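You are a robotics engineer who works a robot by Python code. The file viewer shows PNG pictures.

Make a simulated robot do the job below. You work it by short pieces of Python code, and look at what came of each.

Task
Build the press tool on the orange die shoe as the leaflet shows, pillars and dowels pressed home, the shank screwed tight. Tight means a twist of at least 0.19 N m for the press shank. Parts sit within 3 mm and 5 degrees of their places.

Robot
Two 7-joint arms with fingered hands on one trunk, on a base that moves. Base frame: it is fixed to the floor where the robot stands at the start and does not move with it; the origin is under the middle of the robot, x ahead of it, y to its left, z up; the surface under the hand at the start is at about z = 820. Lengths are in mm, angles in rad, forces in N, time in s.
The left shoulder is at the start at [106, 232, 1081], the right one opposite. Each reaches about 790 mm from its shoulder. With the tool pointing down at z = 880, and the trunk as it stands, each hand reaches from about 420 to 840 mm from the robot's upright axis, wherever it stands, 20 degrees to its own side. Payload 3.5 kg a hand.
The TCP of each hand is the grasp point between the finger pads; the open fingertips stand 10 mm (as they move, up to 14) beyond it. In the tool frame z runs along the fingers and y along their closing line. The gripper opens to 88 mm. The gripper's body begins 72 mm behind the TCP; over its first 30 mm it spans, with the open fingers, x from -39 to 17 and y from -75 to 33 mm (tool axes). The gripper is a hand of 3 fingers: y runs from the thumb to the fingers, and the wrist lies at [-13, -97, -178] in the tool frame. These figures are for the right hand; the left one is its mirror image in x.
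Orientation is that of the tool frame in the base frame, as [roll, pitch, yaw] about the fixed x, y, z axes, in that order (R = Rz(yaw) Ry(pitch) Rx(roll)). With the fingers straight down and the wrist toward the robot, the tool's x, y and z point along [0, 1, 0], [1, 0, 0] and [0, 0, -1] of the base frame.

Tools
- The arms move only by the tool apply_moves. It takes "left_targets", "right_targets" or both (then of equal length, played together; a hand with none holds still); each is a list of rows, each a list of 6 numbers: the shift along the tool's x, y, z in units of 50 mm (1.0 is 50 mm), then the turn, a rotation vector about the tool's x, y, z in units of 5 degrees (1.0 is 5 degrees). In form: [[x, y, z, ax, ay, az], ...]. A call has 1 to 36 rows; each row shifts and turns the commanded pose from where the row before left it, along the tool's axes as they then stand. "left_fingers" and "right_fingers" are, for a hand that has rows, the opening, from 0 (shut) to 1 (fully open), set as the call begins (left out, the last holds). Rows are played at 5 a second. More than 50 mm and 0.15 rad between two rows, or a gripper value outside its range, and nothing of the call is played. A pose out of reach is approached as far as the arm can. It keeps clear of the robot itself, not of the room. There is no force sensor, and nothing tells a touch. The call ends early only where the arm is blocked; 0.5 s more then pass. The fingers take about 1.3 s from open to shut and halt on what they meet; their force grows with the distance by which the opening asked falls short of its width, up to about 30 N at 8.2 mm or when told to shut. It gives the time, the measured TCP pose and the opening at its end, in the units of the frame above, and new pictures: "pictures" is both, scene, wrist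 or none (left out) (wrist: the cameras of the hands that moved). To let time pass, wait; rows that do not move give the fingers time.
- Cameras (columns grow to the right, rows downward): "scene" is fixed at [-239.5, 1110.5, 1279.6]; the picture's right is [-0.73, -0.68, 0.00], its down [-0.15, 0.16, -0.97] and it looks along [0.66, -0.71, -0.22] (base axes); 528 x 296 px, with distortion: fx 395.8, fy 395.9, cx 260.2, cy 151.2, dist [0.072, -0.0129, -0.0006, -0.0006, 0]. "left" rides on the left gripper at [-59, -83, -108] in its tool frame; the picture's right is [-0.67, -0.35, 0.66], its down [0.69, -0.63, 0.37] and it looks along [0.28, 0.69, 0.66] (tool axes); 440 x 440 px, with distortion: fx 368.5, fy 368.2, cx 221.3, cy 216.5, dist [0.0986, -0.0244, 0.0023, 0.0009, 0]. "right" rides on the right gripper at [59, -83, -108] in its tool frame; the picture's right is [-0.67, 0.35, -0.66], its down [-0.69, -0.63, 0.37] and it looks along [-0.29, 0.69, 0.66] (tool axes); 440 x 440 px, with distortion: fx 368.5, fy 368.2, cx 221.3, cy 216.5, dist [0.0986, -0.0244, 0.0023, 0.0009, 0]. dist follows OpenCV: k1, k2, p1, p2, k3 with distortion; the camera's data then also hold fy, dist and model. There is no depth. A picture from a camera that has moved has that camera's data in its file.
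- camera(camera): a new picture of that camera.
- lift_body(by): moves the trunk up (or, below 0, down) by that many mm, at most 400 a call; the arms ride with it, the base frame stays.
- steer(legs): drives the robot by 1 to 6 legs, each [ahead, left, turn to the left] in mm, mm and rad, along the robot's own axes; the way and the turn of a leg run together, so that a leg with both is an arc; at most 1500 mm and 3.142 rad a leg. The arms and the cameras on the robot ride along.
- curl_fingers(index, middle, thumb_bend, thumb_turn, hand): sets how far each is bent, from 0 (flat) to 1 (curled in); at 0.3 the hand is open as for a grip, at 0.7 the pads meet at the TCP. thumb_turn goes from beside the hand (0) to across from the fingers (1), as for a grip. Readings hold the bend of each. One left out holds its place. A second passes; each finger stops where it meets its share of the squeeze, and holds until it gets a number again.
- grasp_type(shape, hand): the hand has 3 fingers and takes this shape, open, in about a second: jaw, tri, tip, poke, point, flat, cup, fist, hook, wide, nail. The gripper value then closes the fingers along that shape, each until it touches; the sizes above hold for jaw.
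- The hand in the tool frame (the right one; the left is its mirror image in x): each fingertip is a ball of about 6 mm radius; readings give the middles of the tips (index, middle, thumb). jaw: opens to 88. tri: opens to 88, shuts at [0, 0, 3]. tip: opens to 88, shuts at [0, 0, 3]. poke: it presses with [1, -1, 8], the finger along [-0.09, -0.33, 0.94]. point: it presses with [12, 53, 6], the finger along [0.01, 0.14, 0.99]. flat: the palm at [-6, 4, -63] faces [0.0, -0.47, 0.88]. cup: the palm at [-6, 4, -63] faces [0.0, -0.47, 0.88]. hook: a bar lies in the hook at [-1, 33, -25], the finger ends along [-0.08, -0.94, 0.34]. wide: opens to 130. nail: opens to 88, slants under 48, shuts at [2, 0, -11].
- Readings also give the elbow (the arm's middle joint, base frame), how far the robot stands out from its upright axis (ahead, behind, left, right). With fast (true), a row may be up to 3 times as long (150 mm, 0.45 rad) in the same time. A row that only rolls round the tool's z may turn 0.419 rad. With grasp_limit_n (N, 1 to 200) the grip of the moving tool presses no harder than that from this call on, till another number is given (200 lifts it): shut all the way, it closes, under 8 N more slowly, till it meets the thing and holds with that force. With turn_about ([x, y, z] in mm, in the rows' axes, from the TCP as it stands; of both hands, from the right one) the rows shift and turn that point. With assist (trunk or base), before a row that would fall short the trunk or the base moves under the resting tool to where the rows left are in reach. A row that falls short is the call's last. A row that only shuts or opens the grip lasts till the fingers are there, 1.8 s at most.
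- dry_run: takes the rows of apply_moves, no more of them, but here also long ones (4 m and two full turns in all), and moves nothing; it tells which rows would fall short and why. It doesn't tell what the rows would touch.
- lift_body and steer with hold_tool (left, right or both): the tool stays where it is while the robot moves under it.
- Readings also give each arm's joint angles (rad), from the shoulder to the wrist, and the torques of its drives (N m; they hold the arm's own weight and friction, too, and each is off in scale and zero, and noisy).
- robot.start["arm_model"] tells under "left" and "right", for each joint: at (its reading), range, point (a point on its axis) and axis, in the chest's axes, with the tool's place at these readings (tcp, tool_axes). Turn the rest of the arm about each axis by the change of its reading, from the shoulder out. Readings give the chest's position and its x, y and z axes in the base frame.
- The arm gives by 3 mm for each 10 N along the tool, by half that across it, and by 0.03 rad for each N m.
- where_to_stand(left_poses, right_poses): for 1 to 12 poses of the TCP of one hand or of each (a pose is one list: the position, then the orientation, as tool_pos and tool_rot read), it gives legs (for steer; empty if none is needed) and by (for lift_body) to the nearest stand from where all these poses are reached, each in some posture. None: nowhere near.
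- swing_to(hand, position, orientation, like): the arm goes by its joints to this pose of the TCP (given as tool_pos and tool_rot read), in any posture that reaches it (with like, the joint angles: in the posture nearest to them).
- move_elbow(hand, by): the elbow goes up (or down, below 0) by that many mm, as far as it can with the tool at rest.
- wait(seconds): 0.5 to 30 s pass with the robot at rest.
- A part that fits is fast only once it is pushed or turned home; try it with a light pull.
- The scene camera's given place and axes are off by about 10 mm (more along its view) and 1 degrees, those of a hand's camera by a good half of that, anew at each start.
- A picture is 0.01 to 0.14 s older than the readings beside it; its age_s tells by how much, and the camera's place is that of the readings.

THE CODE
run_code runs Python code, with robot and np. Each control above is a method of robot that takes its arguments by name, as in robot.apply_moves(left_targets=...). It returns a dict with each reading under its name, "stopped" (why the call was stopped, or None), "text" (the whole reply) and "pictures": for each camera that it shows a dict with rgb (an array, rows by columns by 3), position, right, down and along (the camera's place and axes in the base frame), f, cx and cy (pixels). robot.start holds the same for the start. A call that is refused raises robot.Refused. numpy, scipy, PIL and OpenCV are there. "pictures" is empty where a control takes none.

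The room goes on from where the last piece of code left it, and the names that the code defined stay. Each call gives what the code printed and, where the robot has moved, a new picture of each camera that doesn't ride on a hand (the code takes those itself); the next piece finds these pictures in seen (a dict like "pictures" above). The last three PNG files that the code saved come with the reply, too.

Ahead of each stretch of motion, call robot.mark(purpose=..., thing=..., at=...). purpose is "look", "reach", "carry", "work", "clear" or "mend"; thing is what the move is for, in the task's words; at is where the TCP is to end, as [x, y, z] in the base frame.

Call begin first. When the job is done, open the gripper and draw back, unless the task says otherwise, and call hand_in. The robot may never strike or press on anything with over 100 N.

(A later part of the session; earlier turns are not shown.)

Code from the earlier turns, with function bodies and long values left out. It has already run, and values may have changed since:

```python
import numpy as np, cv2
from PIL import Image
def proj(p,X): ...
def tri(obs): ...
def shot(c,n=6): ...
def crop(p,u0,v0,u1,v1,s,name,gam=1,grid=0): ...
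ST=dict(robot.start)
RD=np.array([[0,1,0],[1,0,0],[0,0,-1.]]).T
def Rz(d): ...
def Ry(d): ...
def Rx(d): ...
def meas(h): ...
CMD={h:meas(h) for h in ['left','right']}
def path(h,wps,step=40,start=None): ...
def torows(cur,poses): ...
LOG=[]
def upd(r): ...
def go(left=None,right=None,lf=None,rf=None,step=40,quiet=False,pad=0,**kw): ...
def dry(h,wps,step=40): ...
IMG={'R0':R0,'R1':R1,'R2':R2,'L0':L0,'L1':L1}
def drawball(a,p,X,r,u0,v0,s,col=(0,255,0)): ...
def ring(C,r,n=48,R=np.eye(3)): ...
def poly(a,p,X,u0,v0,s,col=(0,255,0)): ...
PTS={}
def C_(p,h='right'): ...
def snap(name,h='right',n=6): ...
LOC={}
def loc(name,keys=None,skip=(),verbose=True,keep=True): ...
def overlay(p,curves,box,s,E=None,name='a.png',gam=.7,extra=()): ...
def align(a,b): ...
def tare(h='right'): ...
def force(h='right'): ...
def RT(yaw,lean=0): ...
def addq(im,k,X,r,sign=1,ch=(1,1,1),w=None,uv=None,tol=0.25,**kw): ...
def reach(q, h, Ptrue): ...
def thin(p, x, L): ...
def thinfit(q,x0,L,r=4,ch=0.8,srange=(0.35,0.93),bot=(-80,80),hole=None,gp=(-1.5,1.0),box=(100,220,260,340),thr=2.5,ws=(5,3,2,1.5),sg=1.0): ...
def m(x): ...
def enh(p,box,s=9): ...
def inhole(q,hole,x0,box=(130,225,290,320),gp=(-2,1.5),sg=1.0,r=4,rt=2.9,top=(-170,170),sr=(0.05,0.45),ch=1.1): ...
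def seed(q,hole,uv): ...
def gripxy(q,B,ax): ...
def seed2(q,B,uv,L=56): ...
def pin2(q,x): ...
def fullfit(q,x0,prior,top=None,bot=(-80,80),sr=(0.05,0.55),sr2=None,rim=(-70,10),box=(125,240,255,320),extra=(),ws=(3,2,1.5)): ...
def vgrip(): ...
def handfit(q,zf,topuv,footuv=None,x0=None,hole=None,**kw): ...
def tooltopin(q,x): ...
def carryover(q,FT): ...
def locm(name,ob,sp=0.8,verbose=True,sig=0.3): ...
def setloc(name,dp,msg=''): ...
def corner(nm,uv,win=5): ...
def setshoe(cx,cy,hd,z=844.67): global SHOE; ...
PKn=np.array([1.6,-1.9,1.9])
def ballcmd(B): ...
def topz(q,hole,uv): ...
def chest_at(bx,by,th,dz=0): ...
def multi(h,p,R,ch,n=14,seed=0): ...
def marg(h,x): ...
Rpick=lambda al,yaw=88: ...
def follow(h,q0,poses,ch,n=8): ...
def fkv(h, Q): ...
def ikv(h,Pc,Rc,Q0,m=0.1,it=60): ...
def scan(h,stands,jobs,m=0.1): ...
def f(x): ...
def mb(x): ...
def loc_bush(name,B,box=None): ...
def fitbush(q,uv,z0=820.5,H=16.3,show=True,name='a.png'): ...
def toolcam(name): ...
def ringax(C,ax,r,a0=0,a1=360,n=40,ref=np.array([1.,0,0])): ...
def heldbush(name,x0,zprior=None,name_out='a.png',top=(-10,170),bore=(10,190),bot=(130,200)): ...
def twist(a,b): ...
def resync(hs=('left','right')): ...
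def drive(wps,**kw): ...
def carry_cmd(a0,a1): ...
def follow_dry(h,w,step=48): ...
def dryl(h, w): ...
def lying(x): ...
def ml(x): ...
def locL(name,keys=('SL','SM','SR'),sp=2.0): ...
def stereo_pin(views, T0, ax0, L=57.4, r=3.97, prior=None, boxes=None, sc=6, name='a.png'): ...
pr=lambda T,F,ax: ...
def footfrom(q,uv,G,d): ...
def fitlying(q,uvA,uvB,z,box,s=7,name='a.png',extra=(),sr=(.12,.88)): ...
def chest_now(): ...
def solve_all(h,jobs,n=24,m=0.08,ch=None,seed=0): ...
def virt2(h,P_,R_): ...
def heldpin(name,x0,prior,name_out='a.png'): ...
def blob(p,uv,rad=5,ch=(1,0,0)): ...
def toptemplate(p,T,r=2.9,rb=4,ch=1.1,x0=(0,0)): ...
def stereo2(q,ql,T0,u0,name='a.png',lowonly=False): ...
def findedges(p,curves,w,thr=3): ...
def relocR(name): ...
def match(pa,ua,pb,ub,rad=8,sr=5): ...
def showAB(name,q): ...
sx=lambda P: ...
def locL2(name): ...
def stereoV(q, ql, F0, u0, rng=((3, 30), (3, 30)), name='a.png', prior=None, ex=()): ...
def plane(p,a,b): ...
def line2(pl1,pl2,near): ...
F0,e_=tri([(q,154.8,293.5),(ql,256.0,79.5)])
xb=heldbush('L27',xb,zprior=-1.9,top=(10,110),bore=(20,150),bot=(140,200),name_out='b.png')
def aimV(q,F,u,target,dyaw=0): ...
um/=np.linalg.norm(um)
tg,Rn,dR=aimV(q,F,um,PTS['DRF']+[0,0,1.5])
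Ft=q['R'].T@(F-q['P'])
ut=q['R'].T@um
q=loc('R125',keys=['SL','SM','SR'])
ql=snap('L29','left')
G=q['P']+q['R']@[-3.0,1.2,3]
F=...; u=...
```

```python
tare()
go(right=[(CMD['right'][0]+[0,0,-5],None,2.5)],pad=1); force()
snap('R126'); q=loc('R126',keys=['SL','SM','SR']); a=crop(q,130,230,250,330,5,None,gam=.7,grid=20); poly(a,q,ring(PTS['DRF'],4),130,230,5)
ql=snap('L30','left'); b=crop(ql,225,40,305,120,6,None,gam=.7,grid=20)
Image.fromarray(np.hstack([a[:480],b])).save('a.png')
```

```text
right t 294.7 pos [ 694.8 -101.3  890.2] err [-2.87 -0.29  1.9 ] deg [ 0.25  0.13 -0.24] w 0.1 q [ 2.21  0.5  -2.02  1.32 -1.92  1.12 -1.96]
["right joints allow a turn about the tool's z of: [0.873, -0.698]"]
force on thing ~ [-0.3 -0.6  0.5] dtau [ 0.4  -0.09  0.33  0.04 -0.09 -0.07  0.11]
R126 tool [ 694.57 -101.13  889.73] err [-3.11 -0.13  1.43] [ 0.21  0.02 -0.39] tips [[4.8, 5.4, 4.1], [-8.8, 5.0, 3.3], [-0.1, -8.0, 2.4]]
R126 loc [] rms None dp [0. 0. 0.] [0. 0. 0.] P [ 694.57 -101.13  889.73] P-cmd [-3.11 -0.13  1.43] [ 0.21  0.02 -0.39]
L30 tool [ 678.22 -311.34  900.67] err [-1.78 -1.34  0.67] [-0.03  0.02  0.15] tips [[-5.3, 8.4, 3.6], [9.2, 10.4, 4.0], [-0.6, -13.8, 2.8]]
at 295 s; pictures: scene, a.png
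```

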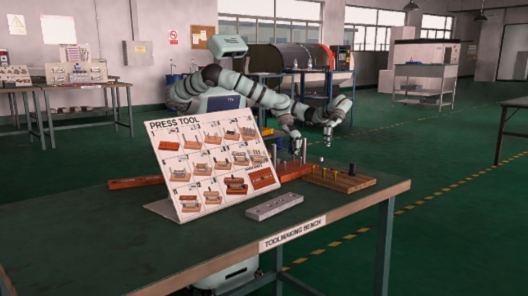

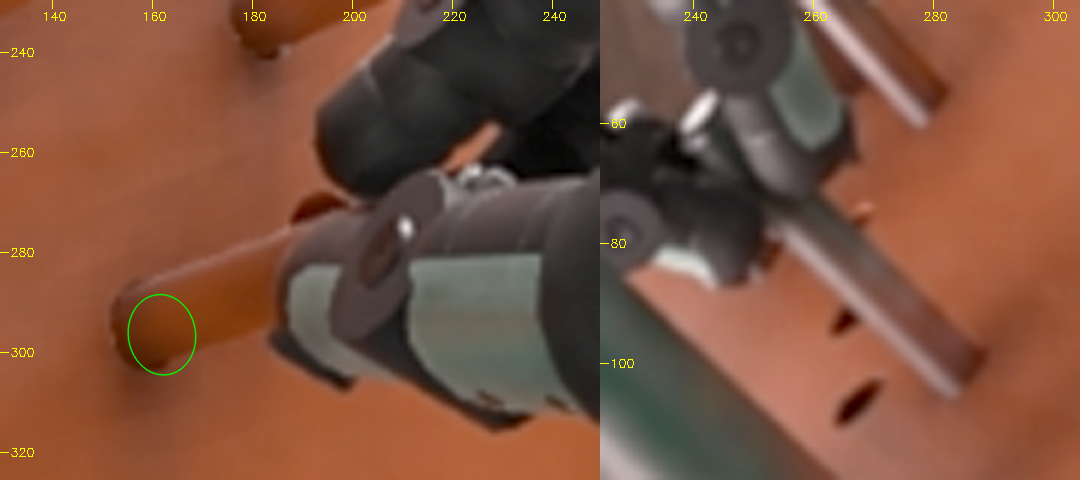

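```python
import inspect
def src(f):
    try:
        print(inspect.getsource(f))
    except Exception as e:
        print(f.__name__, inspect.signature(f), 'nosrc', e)
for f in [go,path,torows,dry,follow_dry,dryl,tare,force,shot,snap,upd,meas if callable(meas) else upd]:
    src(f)
print(CMD)
print(PTS)
```

```text
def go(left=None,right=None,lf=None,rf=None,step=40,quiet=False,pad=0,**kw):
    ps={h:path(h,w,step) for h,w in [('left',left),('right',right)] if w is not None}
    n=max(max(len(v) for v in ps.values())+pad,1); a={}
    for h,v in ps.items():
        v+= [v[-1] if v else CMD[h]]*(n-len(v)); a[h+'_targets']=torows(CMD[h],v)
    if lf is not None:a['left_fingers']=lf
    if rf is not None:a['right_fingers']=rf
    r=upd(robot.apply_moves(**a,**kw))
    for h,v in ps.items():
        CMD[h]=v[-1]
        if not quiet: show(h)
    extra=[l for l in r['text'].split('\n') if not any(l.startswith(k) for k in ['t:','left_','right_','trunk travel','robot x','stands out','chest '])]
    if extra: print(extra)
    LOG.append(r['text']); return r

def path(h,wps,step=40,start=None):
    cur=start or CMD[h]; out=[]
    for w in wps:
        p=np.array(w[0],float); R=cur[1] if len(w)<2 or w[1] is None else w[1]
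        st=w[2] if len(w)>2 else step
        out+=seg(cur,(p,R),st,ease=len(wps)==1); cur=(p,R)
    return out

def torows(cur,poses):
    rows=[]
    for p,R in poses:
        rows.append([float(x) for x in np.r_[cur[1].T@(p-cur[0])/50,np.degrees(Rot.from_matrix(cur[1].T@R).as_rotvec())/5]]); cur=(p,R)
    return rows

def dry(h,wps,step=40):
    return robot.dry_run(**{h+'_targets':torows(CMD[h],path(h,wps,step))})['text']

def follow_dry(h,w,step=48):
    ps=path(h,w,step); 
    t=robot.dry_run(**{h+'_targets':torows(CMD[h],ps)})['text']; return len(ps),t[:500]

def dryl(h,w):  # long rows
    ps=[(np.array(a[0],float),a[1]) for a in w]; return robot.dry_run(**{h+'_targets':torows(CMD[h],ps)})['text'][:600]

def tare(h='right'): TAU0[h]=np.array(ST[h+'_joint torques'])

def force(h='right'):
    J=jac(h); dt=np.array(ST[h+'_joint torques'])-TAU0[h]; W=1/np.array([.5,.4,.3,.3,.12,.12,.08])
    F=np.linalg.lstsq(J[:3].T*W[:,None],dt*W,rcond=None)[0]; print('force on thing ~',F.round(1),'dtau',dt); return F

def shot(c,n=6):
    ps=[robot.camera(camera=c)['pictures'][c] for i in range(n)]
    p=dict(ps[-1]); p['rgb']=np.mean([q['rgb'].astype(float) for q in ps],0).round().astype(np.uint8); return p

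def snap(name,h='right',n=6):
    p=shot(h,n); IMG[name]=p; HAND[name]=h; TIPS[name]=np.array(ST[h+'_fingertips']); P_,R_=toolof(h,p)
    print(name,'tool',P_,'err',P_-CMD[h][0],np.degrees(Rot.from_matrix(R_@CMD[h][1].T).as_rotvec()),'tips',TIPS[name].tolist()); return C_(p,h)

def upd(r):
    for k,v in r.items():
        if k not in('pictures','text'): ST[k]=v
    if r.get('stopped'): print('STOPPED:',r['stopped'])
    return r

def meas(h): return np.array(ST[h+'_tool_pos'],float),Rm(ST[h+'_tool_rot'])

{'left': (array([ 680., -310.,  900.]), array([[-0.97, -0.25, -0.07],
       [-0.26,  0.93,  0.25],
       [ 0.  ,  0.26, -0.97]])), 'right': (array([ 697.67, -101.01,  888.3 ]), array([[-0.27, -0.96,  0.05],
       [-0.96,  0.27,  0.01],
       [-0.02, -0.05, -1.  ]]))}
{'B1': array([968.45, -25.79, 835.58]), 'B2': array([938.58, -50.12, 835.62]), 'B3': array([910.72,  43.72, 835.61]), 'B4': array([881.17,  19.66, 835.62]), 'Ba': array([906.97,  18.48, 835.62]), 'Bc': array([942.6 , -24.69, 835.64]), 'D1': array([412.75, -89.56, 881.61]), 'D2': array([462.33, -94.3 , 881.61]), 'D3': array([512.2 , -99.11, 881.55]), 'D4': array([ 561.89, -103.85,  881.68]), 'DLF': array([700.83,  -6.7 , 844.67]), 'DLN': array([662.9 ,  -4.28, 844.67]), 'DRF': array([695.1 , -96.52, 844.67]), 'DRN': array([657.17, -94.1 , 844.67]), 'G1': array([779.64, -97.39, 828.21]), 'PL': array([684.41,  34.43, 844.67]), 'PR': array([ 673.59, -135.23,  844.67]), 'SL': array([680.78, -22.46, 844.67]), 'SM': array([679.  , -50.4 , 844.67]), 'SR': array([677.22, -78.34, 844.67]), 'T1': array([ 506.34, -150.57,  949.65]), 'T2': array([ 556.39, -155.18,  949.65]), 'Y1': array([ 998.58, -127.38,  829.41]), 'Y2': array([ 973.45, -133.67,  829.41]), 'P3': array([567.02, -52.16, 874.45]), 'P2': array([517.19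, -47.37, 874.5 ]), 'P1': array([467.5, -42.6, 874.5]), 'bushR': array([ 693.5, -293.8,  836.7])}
at 295 s; pictures: none, as the robot has not moved
```

```python
robot.mark(purpose="work",thing="dowel",at=[695,-101,883])
p,R=CMD['right']
go(right=[(p+[0,0,-7],R,2.5)]); force()
print(ST['right_fingertips'])
q=snap('R127'); ql=snap('L31','left')
a=crop(q,130,170,330,370,3,None,gam=.7); b=crop(ql,140,60,340,260,3,None,gam=.7)
Image.fromarray(np.hstack([a,b])).save('a.png')
print(proj(ql,[PTS['DRF'],PTS['DRN'],PTS['DRF']+[0,0,36.4]]))
```

```text
right t 295.9 pos [ 696.2 -101.8  882.7] err [-1.47 -0.79  1.4 ] deg [ 0.1   0.23 -0.35] w 0.2 q [ 2.2   0.49 -2.02  1.32 -1.93  1.11 -1.95]
["right joints allow a turn about the tool's z of: [0.873, -0.698]"]
force on thing ~ [-0.  -0.4 -3.2] dtau [-1.35 -1.37 -0.6   0.84  0.12  0.12  0.02]
[[4.8, 5.4, 4.1], [-8.9, 4.1, 2.1], [-0.1, -8.0, 2.4]]
R127 tool [696.   -99.77 884.51] err [-1.67  1.24  3.21] [ 0.28  0.01 -0.34] tips [[4.8, 5.4, 4.1], [-8.9, 4.1, 2.1], [-0.1, -8.0, 2.4]]
L31 tool [ 678.51 -311.43  900.7 ] err [-1.49 -1.43  0.7 ] [-0.02  0.04  0.15] tips [[-5.3, 8.4, 3.6], [9.2, 10.4, 4.0], [-0.6, -13.8, 2.8]]
[[285.13 103.43]
 [252.63 130.8 ]
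 [256.31  74.03]]
at 296 s; pictures: scene, a.png
```

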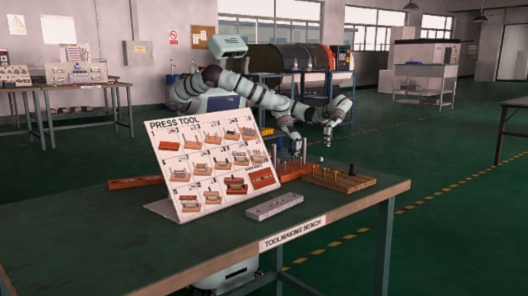

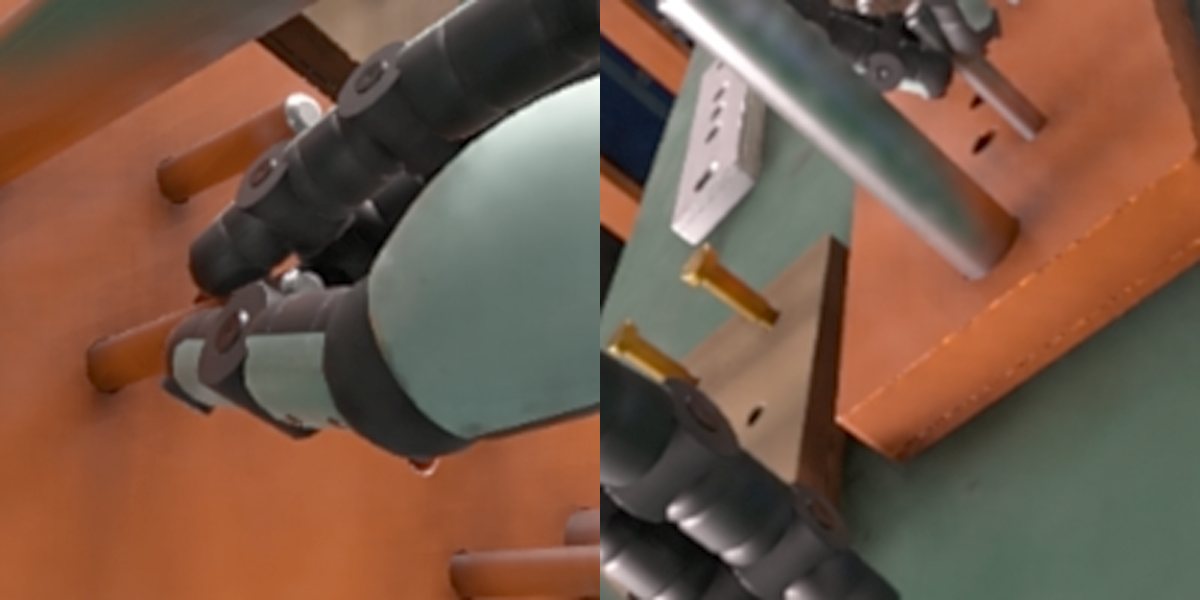

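```python
p,R=CMD['right']
go(right=[(p+[0,0,-4],R,2)]); force()
print(ST['right_fingertips'])
q=snap('R128'); ql=snap('L32','left')
a=crop(q,130,170,330,370,3,None,gam=.7); b=crop(ql,140,20,340,220,3,None,gam=.7)
Image.fromarray(np.hstack([a,b])).save('a.png')
print(LOG[-1])
```

```text
right t 296.8 pos [695.4 -98.7 880.9] err [-2.27  2.31  3.6 ] deg [ 0.18  0.09 -0.3 ] w 0.8 q [ 2.2   0.49 -2.02  1.32 -1.93  1.11 -1.94]
["right joints allow a turn about the tool's z of: [0.873, -0.698]"]
force on thing ~ [-1.3 -0.5 -1.6] dtau [-0.52 -0.73 -0.12  0.06 -0.15 -0.02  0.06]
[[4.5, 7.3, 3.0], [-9.3, 7.7, 4.0], [-0.8, -7.2, 1.7]]
R128 tool [696.58 -99.24 879.8 ] err [-1.09  1.76  2.5 ] [ 0.18  0.03 -0.35] tips [[4.5, 7.3, 3.0], [-9.3, 7.7, 4.0], [-0.8, -7.2, 1.7]]
L32 tool [ 678.32 -311.34  900.68] err [-1.68 -1.34  0.68] [-0.02  0.02  0.15] tips [[-5.3, 8.4, 3.6], [9.2, 10.4, 4.0], [-0.6, -13.8, 2.8]]
t: 296.8
left_tool_pos: [678.0, -312.7, 901.1]
left_tool_rot: [2.88, -0.002, -2.875]
left_gripper_width: 9.3
left_shape: jaw
left_bend: [0.66, 0.66, 0.64, 1.0]
left_fingertips: [[-5.3, 8.4, 3.6], [9.2, 10.4, 4.0], [-0.6, -13.8, 2.8]]
left_joint angles: [1.073, 0.901, -0.363, 1.389, 2.094, -1.48, -0.307]
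left_joint torques: [11.66, 7.48, 4.6, 3.98, 0.27, 0.43, 0.01]
left_elbow: [951.7, -571.0, 961.6]
right_tool_pos: [695.4, -98.7, 880.9]
right_tool_rot: [-3.095, 0.027, -1.847]
right_gripper_width: 0.8
right_shape: fingers
right_bend: [0.69, 0.67, 0.69, 1.0]
right_fingertips: [[4.5, 7.3, 3.0], [-9.3, 7.7, 4.0], [-0.8, -7.2, 1.7]]
right_joint angles: [2.197, 0.49, -2.023, 1.323, -1.932, 1.107, -1.941]
right_joint torques: [18.09, 4.61, 3.78, -3.05, -0.32, -0.17, 0.1]
right_elbow: [978.0, 62.6, 1181.9]
right joints allow a turn about the tool's z of: [0.873, -0.698]
trunk travel left (down, up): [-149.0, 305.0]
robot x, y, heading: [1329.1, -201.9, 2.992]
stands out: [686.0, 260.0, 498.0, 295.0]
chest position: [1283.4, -197.3, 1065.8]
chest axes: [[-0.9579, 0.1453, -0.2475], [-0.1497, -0.9887, -0.0012], [-0.2448, 0.0359, 0.9689]]
at 297 s; pictures: scene, a.png
```

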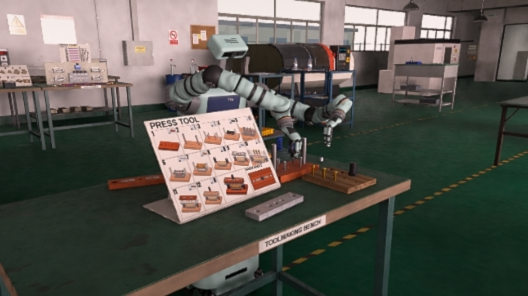

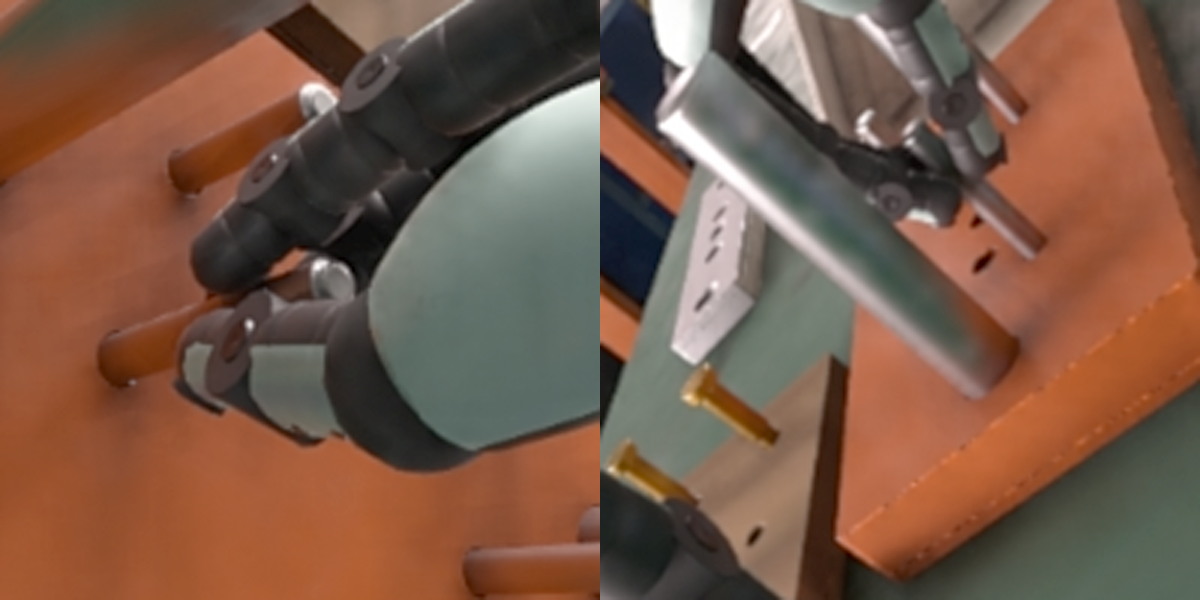

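```python
robot.mark(purpose="reach",thing="dowel",at=[697,-98,903])
p,R=CMD['right']
R_=Rz(168)@Ry(-18)@RD
print(dryl('right',[(np.array([699,-85,925.]),R_),(np.array([699,-98,875.]),R_)]))
go(right=[(p,R),(p+[0,0,1],R),(p+[0,0,25],R,15),((700,-86,925),R_,20)],rf=0.2)
upd(robot.grasp_type(shape='poke',hand='right')); print(ST['right_fingertips'])
off=np.array([2.0,-1.5,-1.7])
go(right=[(ballcmd(PTS['DRF']+[0,0,47.5+6+5]),R_,15)]); tare()
q=snap('R129'); ql=snap('L33','left')
q=loc('R129'); ql=locL2('L33')
a=crop(q,130,170,330,370,3,None,gam=.7); b=crop(ql,170,10,330,170,3.75,None,gam=.7)
Image.fromarray(np.hstack([a,b])).save('a.png')
```

```text
every row is in reach
right fingertips at the last pose, as now bent (base frame): [[689.0, -100.0, 876.0], [690.0, -85.0, 875.0], [703.0, -97.0, 872.0]]
right t 299.4 pos [697.8 -82.7 926.9] err [-2.2  3.3  1.9] deg [ 0.51  0.21 -0.04] w 18.4 q [ 2.35  0.58 -2.15  1.67 -2.45  1.1  -1.43]
["right joints allow a turn about the tool's z of: [1.571, -1.047]"]
[[0.5, 4.4, 4.3], [-7.0, -2.9, -35.2], [9.6, 0.4, -31.4]]
right t 301.8 pos [694.5 -95.6 904.9] err [-1.74  0.6   1.04] deg [ 0.44 -0.13 -0.22] w 0.0 q [ 2.31  0.52 -2.15  1.62 -2.48  1.1  -1.41]
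["right joints allow a turn about the tool's z of: [1.571, -2.443]"]
R129 tool [693.7  -96.14 905.33] err [-2.54  0.06  1.46] [ 0.61 -0.25 -0.21] tips [[1.4, 0.9, 2.6], [-6.5, -2.7, -39.8], [4.8, -2.5, -33.6]]
L33 tool [ 678.14 -311.43  900.56] err [-1.86 -1.43  0.56] [-0.03  0.01  0.15] tips [[-5.3, 8.4, 3.6], [9.2, 10.4, 4.0], [-0.6, -13.8, 2.8]]
R129 loc ['SL', 'SM', 'P3'] rms 0.14 dp [0.13 1.59 0.04] [ 0.12 -0.21  0.15] P [693.91 -94.67 905.15] P-cmd [-2.33  1.53  1.28] [ 0.73 -0.46 -0.06]
L33 rms 0.12 dp [-0.02 -0.1  -0.77] [-0.03 -0.01  0.02] P [ 678.1  -311.59  899.74] P-cmd [-1.9  -1.59 -0.26]
at 302 s; pictures: scene, a.png
```

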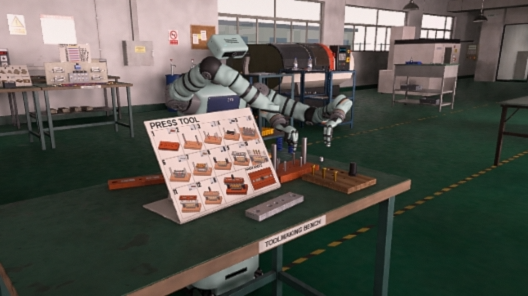

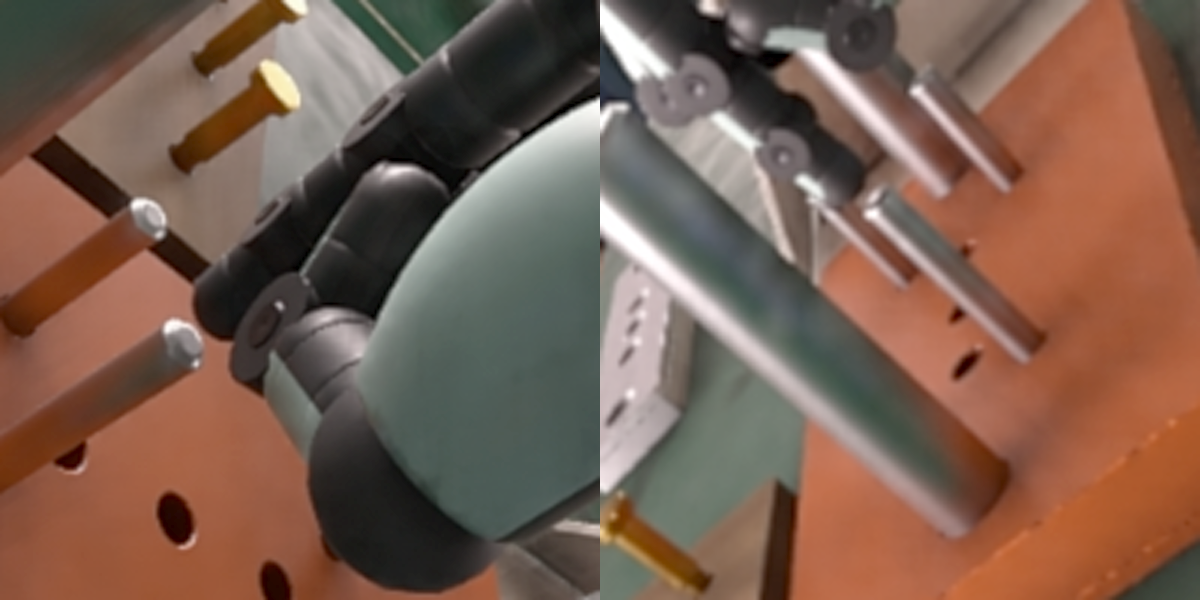

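```python
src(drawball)
uvq=np.array([130+184/3-.5,170+343/3-.5]); uvl=np.array([170+(878-600)/3.75-.5,10+200/3.75-.5])
T,res=tri([(q,*uvq),(ql,*uvl)]); print('top',T,res, topz(q,'DRF',uvq), topz(ql,'DRF',uvl))
Bc=q['P']+q['R']@PKn; print('ball',Bc)
ims=[]
for p_,c in((q,uvq),(ql,uvl)):
    hw=35 if p_ is q else 25
    u0,v0=int(c[0]-hw+5),int(c[1]-hw-5); s=10 if p_ is q else 14
    d=p_['position']-Bc; d/=np.linalg.norm(d)
    a=overlay(p_,[ringax(Bc,d,6,0,360,40),ring(PTS['DRF']+[0,0,47.3],3.4)],(u0,v0,u0+2*hw,v0+2*hw),s,name=None); ims.append(a)
Image.fromarray(np.hstack(ims)).save('a.png')
```

```text
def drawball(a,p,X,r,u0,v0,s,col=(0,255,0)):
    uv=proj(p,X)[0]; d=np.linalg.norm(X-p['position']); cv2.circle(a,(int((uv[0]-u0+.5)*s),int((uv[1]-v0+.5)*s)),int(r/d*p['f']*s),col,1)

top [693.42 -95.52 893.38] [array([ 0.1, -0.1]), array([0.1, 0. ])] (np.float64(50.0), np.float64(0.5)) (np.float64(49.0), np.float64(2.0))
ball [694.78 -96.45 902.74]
at 302 s; pictures: a.png
```

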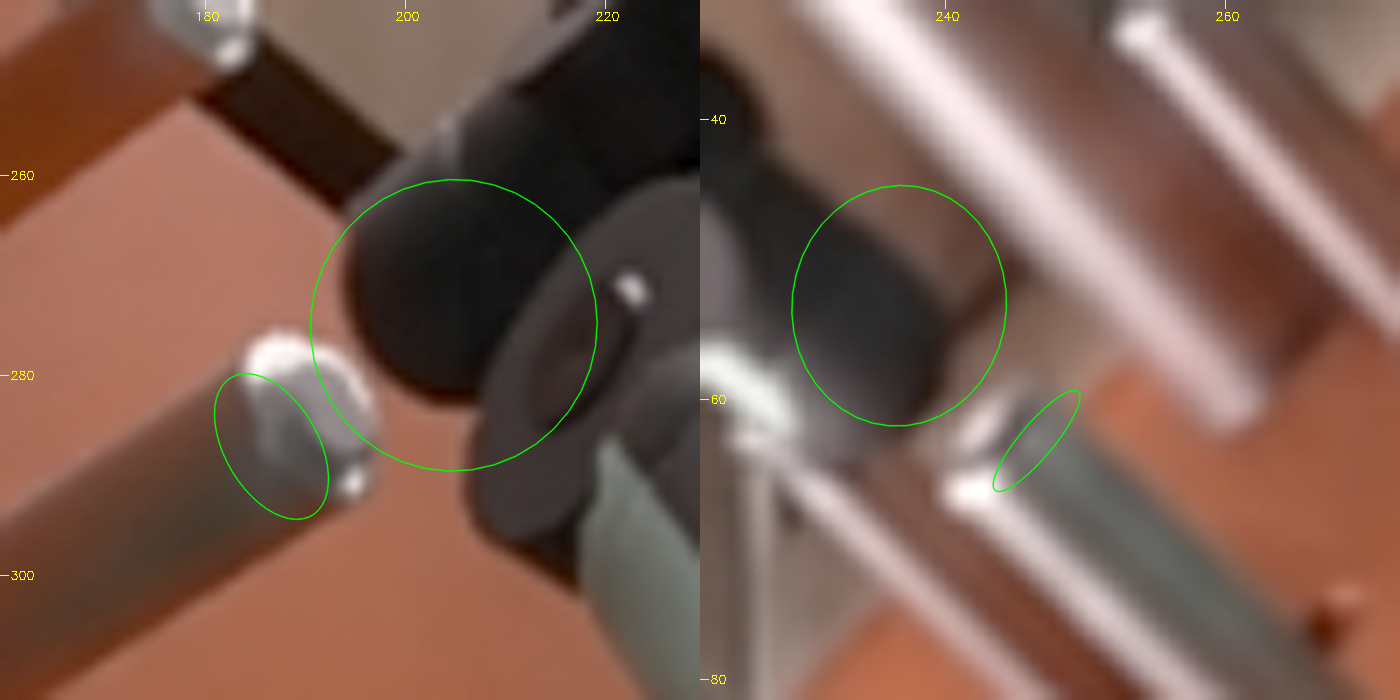

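```python
Bt,res=tri([(q,205.3,271.3),(ql,232.3,55.3)]); print(Bt,res,q['R'].T@(Bt-q['P']), 'T-B',T-Bt)
print(PKn)
```

```text
[691.87 -96.08 903.36] [array([ 1.5, -1.8]), array([1.2, 0.2])] [1.84 1.08 2.19] T-B [ 1.54  0.57 -9.98]
[ 1.6 -1.9  1.9]
at 302 s; pictures: none, as the robot has not moved
```

```python
robot.mark(purpose="work",thing="dowel",at=[696,-96,880])
p,R=CMD['right']
go(right=[(p+[1.0,0.4,-3],R,3),(p+[1.0,0.2,-14],R,3)]); force(); print(ST['right_fingertips'])
q=snap('R130'); ql=snap('L34','left')
a=crop(q,160,235,240,315,8,None,gam=.7); b=crop(ql,215,35,295,115,8,None,gam=.7)
Image.fromarray(np.hstack([a,b])).save('a.png')
```

```text
right t 303.5 pos [696.4 -95.3 894.1] err [-0.84  0.7   4.24] deg [ 0.39  0.18 -0.1 ] w 0.0 q [ 2.29  0.52 -2.15  1.63 -2.51  1.11 -1.37]
["right joints allow a turn about the tool's z of: [1.571, -2.443]"]
force on thing ~ [-0.8 -0.8 -6.6] dtau [-3.89 -1.92 -0.63  1.21  0.57 -0.18 -0.19]
[[0.6, 1.7, 3.3], [-6.5, -2.7, -39.8], [4.1, -2.3, -34.0]]
R130 tool [697.09 -94.93 893.89] err [-0.14  1.07  4.02] [ 0.51  0.05 -0.07] tips [[0.6, 1.7, 3.3], [-6.5, -2.7, -39.8], [4.1, -2.3, -34.0]]
L34 tool [ 678.6  -311.42  900.81] err [-1.4  -1.42  0.81] [-0.02  0.04  0.15] tips [[-5.3, 8.4, 3.6], [9.2, 10.4, 4.0], [-0.6, -13.8, 2.8]]
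at 303 s; pictures: scene, a.png
```

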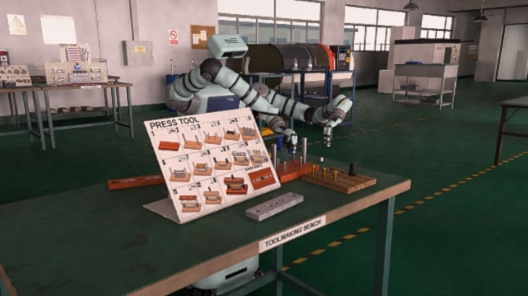

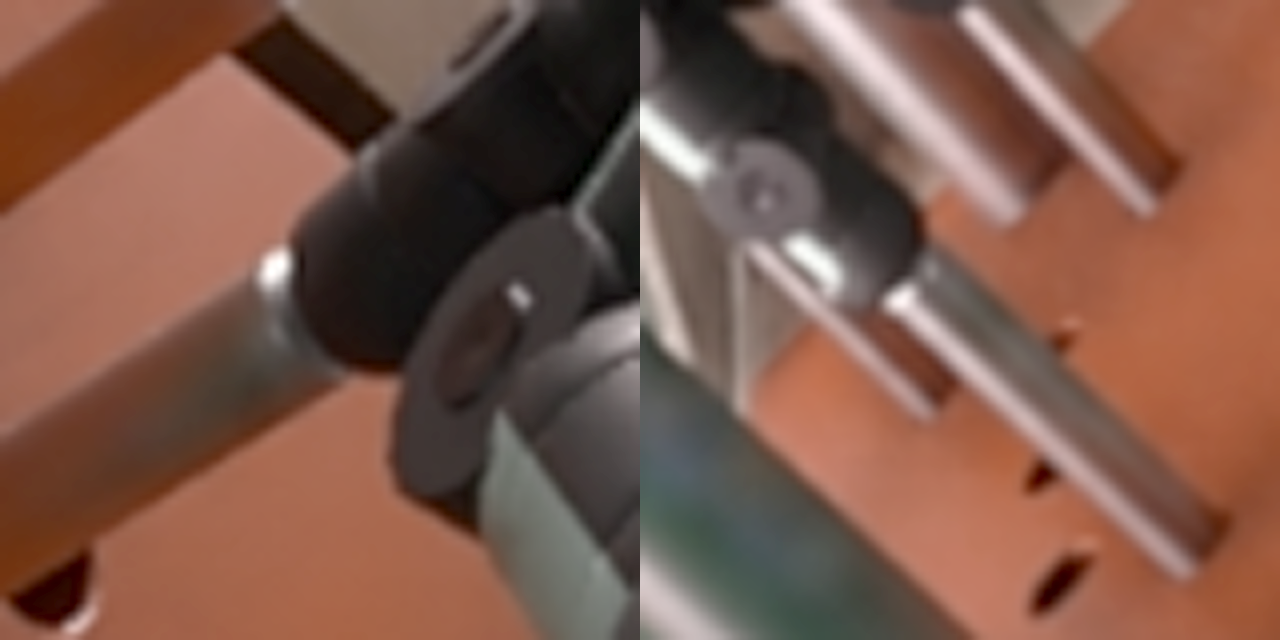

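```python
p,R=CMD['right']
go(right=[(p+[-0.3,-0.3,-12.5],R,3)]); force(); print(ST['right_fingertips'])
q=snap('R131'); ql=snap('L35','left')
a=crop(q,160,235,240,315,8,None,gam=.7); b=crop(ql,215,35,295,115,8,None,gam=.7)
Image.fromarray(np.hstack([a,b])).save('a.png')
ql=locL2('L35'); print(proj(ql,[PTS['DRF']+[0,0,36.4]]))
```

```text
right t 305.2 pos [695.6 -95.2 885.9] err [-1.34  1.1   8.54] deg [ 0.37  0.36 -0.33] w 0.0 q [ 2.27  0.5  -2.15  1.61 -2.53  1.11 -1.36]
["right joints allow a turn about the tool's z of: [1.571, -2.443]"]
force on thing ~ [ -1.6  -1.1 -19.5] dtau [-11.67  -4.32  -2.78   4.76   1.5   -0.53  -0.33]
[[2.7, -1.3, 1.8], [-6.5, -2.7, -39.8], [4.4, -3.4, -35.2]]
R131 tool [695.16 -95.18 886.54] err [-1.78  1.12  9.17] [ 0.36  0.38 -0.21] tips [[2.7, -1.3, 1.8], [-6.5, -2.7, -39.8], [4.4, -3.4, -35.2]]
L35 tool [ 678.53 -311.3   900.9 ] err [-1.47 -1.3   0.9 ] [-0.08  0.09  0.14] tips [[-5.3, 8.4, 3.6], [9.2, 10.4, 4.0], [-0.6, -13.8, 2.8]]
L35 rms 0.99 dp [ 0.15 -0.91 -1.55] [ 0.09  0.07 -0.06] P [ 678.67 -312.    899.59] P-cmd [-1.33 -2.   -0.41]
[[255.07  73.19]]
at 305 s; pictures: scene, a.png
```

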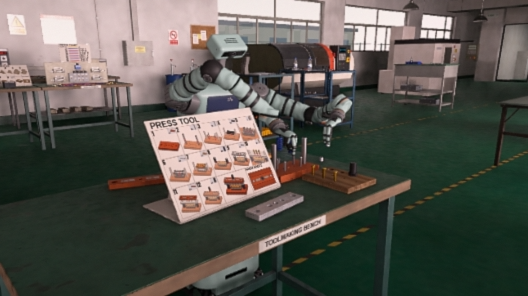

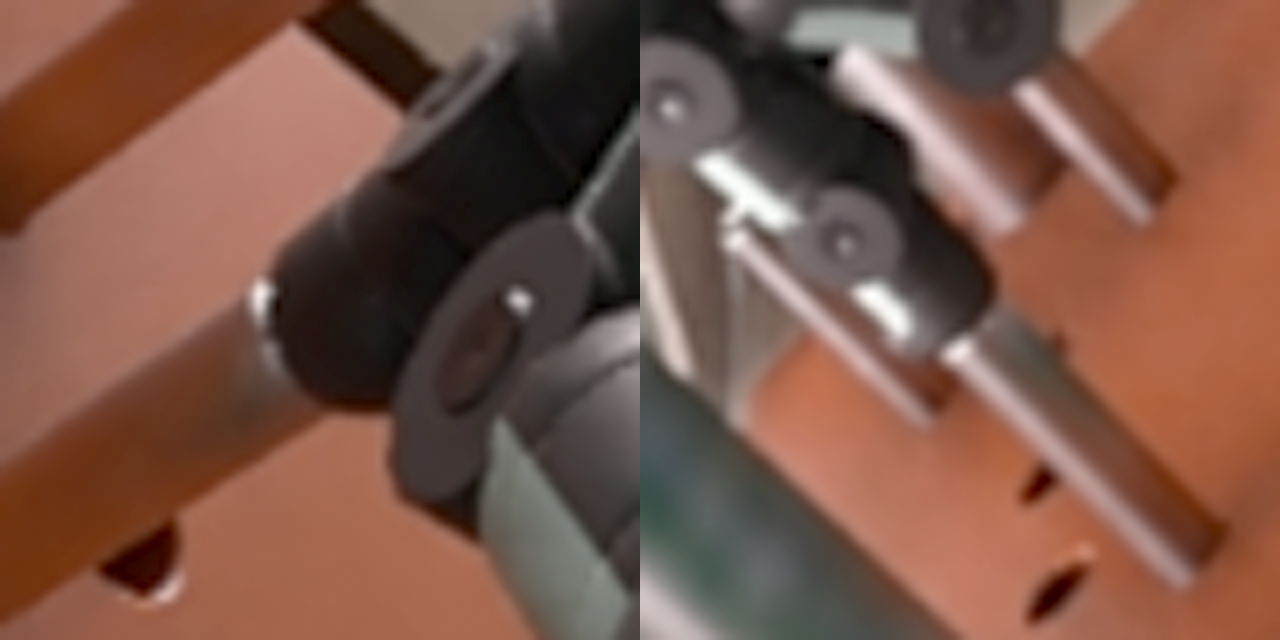

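```python
robot.mark(purpose="reach",thing="dowel",at=[695,-96,880])
p,R=CMD['right']
RV=Rz(172)@RD
go(right=[(p+[0,0,14],R,10),((697,-92,908),RV,20)])
upd(robot.grasp_type(shape='jaw',hand='right'))
off=np.array([1.8,-1.2,-1.5])
def overd(k,z): return np.array([PTS[k][0],PTS[k][1],z])-RV@np.array([-1.0,0,0])+off
go(right=[(overd('DRF',895),RV,8)],rf=0.25,pad=2)
q=snap('R132'); ql=snap('L36','left'); q=loc('R132'); ql=locL2('L36')
cur=[ring(PTS[k]+[0,0,36.4],3.4) for k in('DRF','DRN','DLF','DLN')]
a=overlay(q,cur,(120,200,340,420),3,name=None); b=overlay(ql,cur,(190,10,322,142),5,name=None)
Image.fromarray(np.hstack([a,b])).save('a.png')
```

```text
right t 306.6 pos [695.7 -90.8 909.6] err [-1.3  1.2  1.6] deg [ 0.07  0.08 -0.32] w 0.0 q [ 2.26  0.59 -2.04  1.43 -1.92  0.98 -1.98]
["right joints allow a turn about the tool's z of: [1.047, -0.698]"]
right t 308.8 pos [694.7 -97.6 895.5] err [-2.06  1.11  2.  ] deg [ 0.07  0.08 -0.32] w 23.5 q [ 2.24  0.56 -2.05  1.41 -1.95  0.97 -1.94]
["right joints allow a turn about the tool's z of: [1.047, -0.698]"]
R132 tool [695.62 -96.99 895.53] err [-1.14  1.72  2.03] [ 0.14  0.12 -0.32] tips [[4.7, 18.3, 4.1], [-9.3, 18.5, 3.1], [-0.1, -18.7, 2.9]]
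L36 tool [ 677.59 -311.25  901.3 ] err [-2.41 -1.25  1.3 ] [-0.02  0.11  0.09] tips [[-5.3, 8.4, 3.6], [9.2, 10.4, 4.0], [-0.6, -13.8, 2.8]]
R132 loc ['P2'] rms 0.01 dp [ 0.11 -0.04 -0.25] [-0.02 -0.04 -0.  ] P [695.8  -97.07 895.21] P-cmd [-0.96  1.64  1.71] [ 0.12  0.09 -0.32]
L36 rms 0.34 dp [ 0.37  0.1  -1.16] [-0.03 -0.01  0.03] P [ 677.93 -311.24  900.08] P-cmd [-2.07 -1.24  0.08]
at 309 s; pictures: scene, a.png
```

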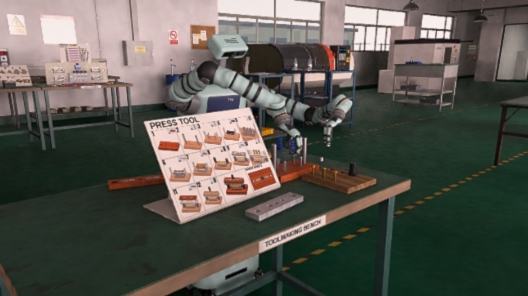

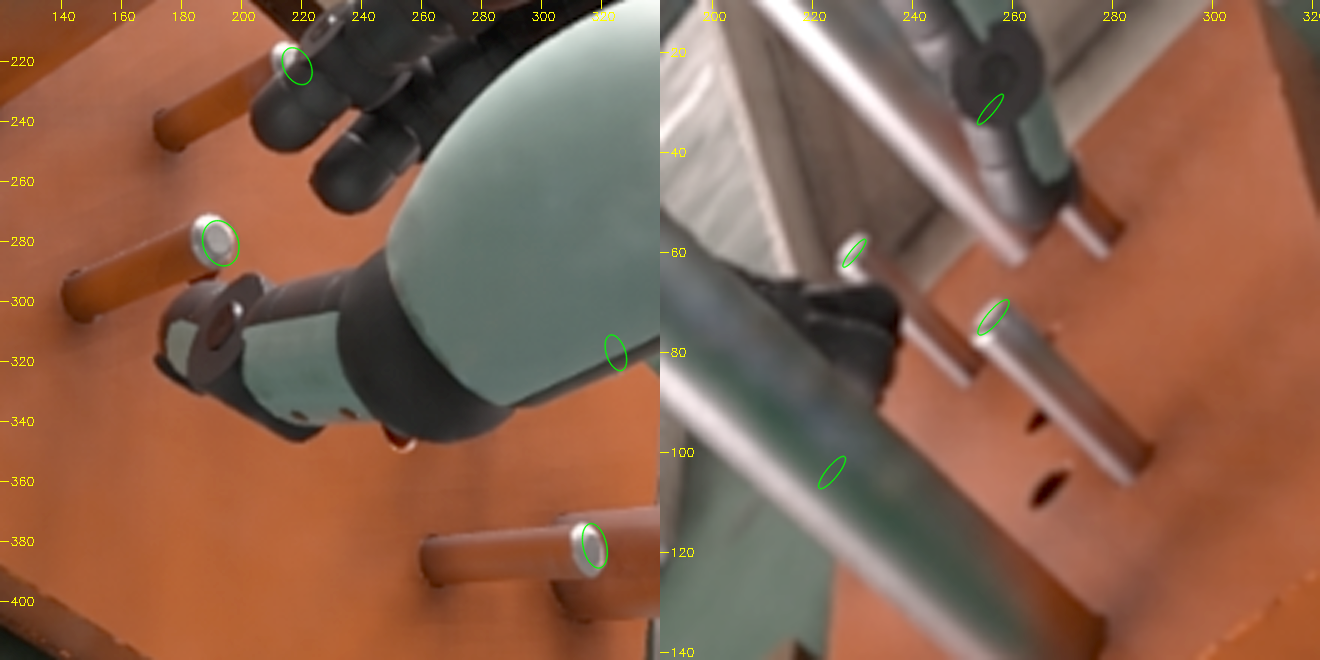

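```python
p,R=CMD['right']
pg=p+[-0.9,-1.2,-17]
go(right=[(pg,R,8)],quiet=True)
robot.mark(purpose="work",thing="dowel",at=[695,-96,882])
go(right=[(pg,R)],rf=0.0,grasp_limit_n=12); print(ST['right_fingertips']); tare()
go(right=[(pg+[0,0,4],R,2)]); force(); print(ST['right_fingertips'])
q=snap('R133'); ql=snap('L37','left'); ql=locL2('L37')
cur=[ring(PTS[k]+[0,0,36.4],3.4) for k in('DRF','DRN','DLF','DLN')]
a=overlay(q,cur,(120,200,340,420),3,name=None); b=overlay(ql,cur,(190,10,322,142),5,name=None)
Image.fromarray(np.hstack([a,b])).save('a.png')
```

```text
["right joints allow a turn about the tool's z of: [1.047, -0.698]"]
right t 311.3 pos [696.2 -98.4 878.3] err [0.34 1.51 1.8 ] deg [ 0.07  0.08 -0.32] w 1.2 q [ 2.21  0.54 -2.05  1.41 -1.98  0.95 -1.9 ]
["right joints allow a turn about the tool's z of: [1.047, -0.698]"]
[[5.4, 6.0, 3.6], [-8.2, 1.7, 2.1], [-0.2, -7.0, 2.1]]
right t 312.1 pos [695.5 -99.1 878. ] err [-0.36  0.81 -2.5 ] deg [ 0.05 -0.04 -0.2 ] w 0.3 q [ 2.21  0.54 -2.05  1.41 -1.98  0.95 -1.9 ]
["right joints allow a turn about the tool's z of: [1.047, -0.698]"]
force on thing ~ [-0.1  0.9  5.1] dtau [ 2.57  1.8   0.76 -1.37 -0.28 -0.07  0.09]
[[5.4, 6.0, 3.6], [-9.0, 0.7, 1.0], [0.0, -6.1, 1.9]]
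R133 tool [696.53 -97.74 879.78] err [ 0.68  2.17 -0.72] [ 0.31 -0.08 -0.27] tips [[5.4, 6.0, 3.6], [-9.0, 0.7, 1.0], [0.0, -6.1, 1.9]]
L37 tool [ 677.69 -311.32  901.43] err [-2.31 -1.32  1.43] [-0.01  0.11  0.09] tips [[-5.3, 8.4, 3.6], [9.2, 10.4, 4.0], [-0.6, -13.8, 2.8]]
L37 rms 0.02 dp [ 0.46 -0.33 -1.07] [-0.03 -0.01 -0.01] P [ 678.18 -311.69  900.28] P-cmd [-1.82 -1.69  0.28]
at 312 s; pictures: scene, a.png
```

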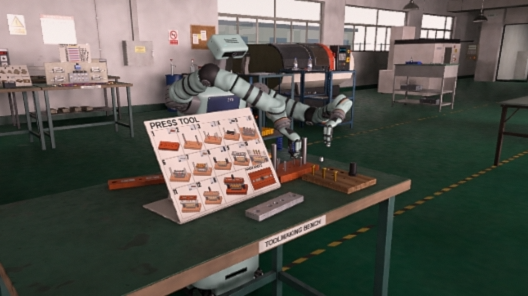

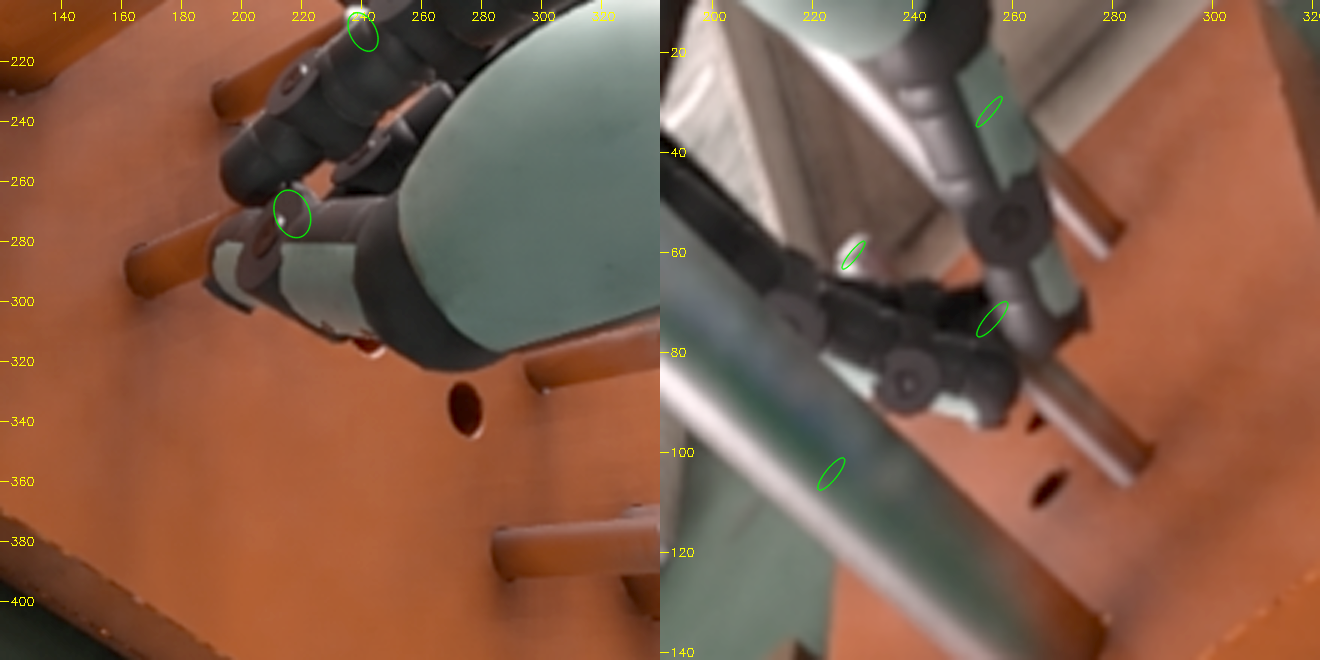

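```python
off=np.array([1.0,-1.6,-1.7])
def overd(k,z,R): return np.array([PTS[k][0],PTS[k][1],z])-R@np.array([-1.0,0.3,3])+[0,0,-3]+off
RL_=Rz(172)@Rx(-10)@RD
for k,Rk in(('DRN',RV),('DLN',RL_),('DLF',RL_)):
    print('---',k)
    p,R=CMD['right']; pg=overd(k,878.5,Rk)
    robot.mark(purpose="reach",thing="dowel",at=[float(v) for v in pg])
    go(right=[(p,R),(np.r_[p[:2],896],R,10),(overd(k,897,Rk),Rk,30),(pg,Rk,8)],rf=0.25,quiet=True)
    robot.mark(purpose="work",thing="dowel",at=[float(v) for v in pg+[0,0,4]])
    go(right=[(pg,Rk)],rf=0.0,grasp_limit_n=12,quiet=True); print(ST['right_fingertips']); tare(); snap('Rt'+k+'0')
    go(right=[(pg+[0,0,4.5],Rk,2.3)],quiet=True); force(); snap('Rt'+k)
ql=snap('L38','left'); ql=locL2('L38'); q=C_(IMG['RtDLF'])
cur=[ring(PTS[k]+[0,0,36.4],3.4) for k in('DRF','DRN','DLF','DLN')]
a=overlay(q,cur,(60,140,340,420),2.357,name=None); b=overlay(ql,cur,(190,10,322,142),5,name=None)
Image.fromarray(np.hstack([a[:659],b[:659]])).save('a.png')
```

```text
--- DRN
["right joints allow a turn about the tool's z of: [0.873, -0.524]"]
["right joints allow a turn about the tool's z of: [0.873, -0.524]"]
[[4.5, 6.5, 4.4], [-8.3, 5.1, 2.5], [-0.8, -8.8, 2.1]]
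RtDRN0 tool [656.72 -95.36 877.98] err [-1.61  1.37  1.18] [ 0.16  0.07 -0.23] tips [[4.5, 6.5, 4.4], [-8.3, 5.1, 2.5], [-0.8, -8.8, 2.1]]
["right joints allow a turn about the tool's z of: [0.873, -0.524]"]
force on thing ~ [ 0.1 -0.   7.3] dtau [ 4.15  0.96  1.61 -2.31 -0.32 -0.24 -0.02]
RtDRN tool [657.71 -96.41 878.95] err [-0.62  0.32 -2.35] [ 0.21 -0.17 -0.35] tips [[4.3, 5.9, 2.9], [-9.3, 1.4, 1.4], [-0.8, -8.8, 2.1]]
--- DLN
["right joints allow a turn about the tool's z of: [1.047, -0.524]"]
["right joints allow a turn about the tool's z of: [1.047, -0.524]"]
[[4.4, 4.9, 3.9], [-9.2, 5.0, 2.2], [0.2, -9.5, 2.7]]
RtDLN0 tool [660.3   -6.93 878.83] err [-3.69  0.49  2.25] [ 0.17  0.04 -0.  ] tips [[4.4, 4.9, 3.9], [-9.2, 5.0, 2.2], [0.2, -9.5, 2.7]]
["right joints allow a turn about the tool's z of: [1.047, -0.524]"]
force on thing ~ [-0.2  1.8  4.3] dtau [ 2.31  1.05 -0.01 -2.01 -0.35  0.12 -0.13]
RtDLN tool [661.21  -4.31 881.21] err [-2.78  3.1   0.13] [ 0.22 -0.11 -0.04] tips [[5.2, 3.2, 4.6], [-9.3, 3.0, 1.7], [0.2, -9.5, 2.7]]
--- DLF
["right joints allow a turn about the tool's z of: [1.396, -0.524]"]
["right joints allow a turn about the tool's z of: [1.396, -0.524]"]
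[[6.2, 5.9, 3.3], [-9.9, 2.1, 1.5], [0.1, -9.0, 1.6]]
RtDLF0 tool [701.97  -8.32 877.45] err [0.06 1.51 0.87] [ 0.17 -0.11 -0.08] tips [[6.2, 5.9, 3.3], [-9.9, 2.1, 1.5], [0.1, -9.0, 1.6]]
["right joints allow a turn about the tool's z of: [1.396, -0.524]"]
force on thing ~ [1.1 1.5 5.5] dtau [ 3.07  1.28  0.15 -1.07 -0.36  0.21  0.03]
RtDLF tool [700.06  -8.49 880.57] err [-1.86  1.35 -0.51] [ 0.07 -0.05 -0.01] tips [[5.1, 4.9, 3.8], [-8.7, 1.4, 1.9], [0.1, -9.0, 1.6]]
L38 tool [ 677.5  -311.24  901.3 ] err [-2.5  -1.24  1.3 ] [-0.01  0.1   0.09] tips [[-5.3, 8.4, 3.6], [9.2, 10.4, 4.0], [-0.6, -13.8, 2.8]]
L38 rms 0.27 dp [ 0.37 -0.13 -1.2 ] [-0.03 -0.01  0.03] P [ 677.86 -311.45  900.04] P-cmd [-2.14 -1.45  0.04]
at 328 s; pictures: scene, a.png
```

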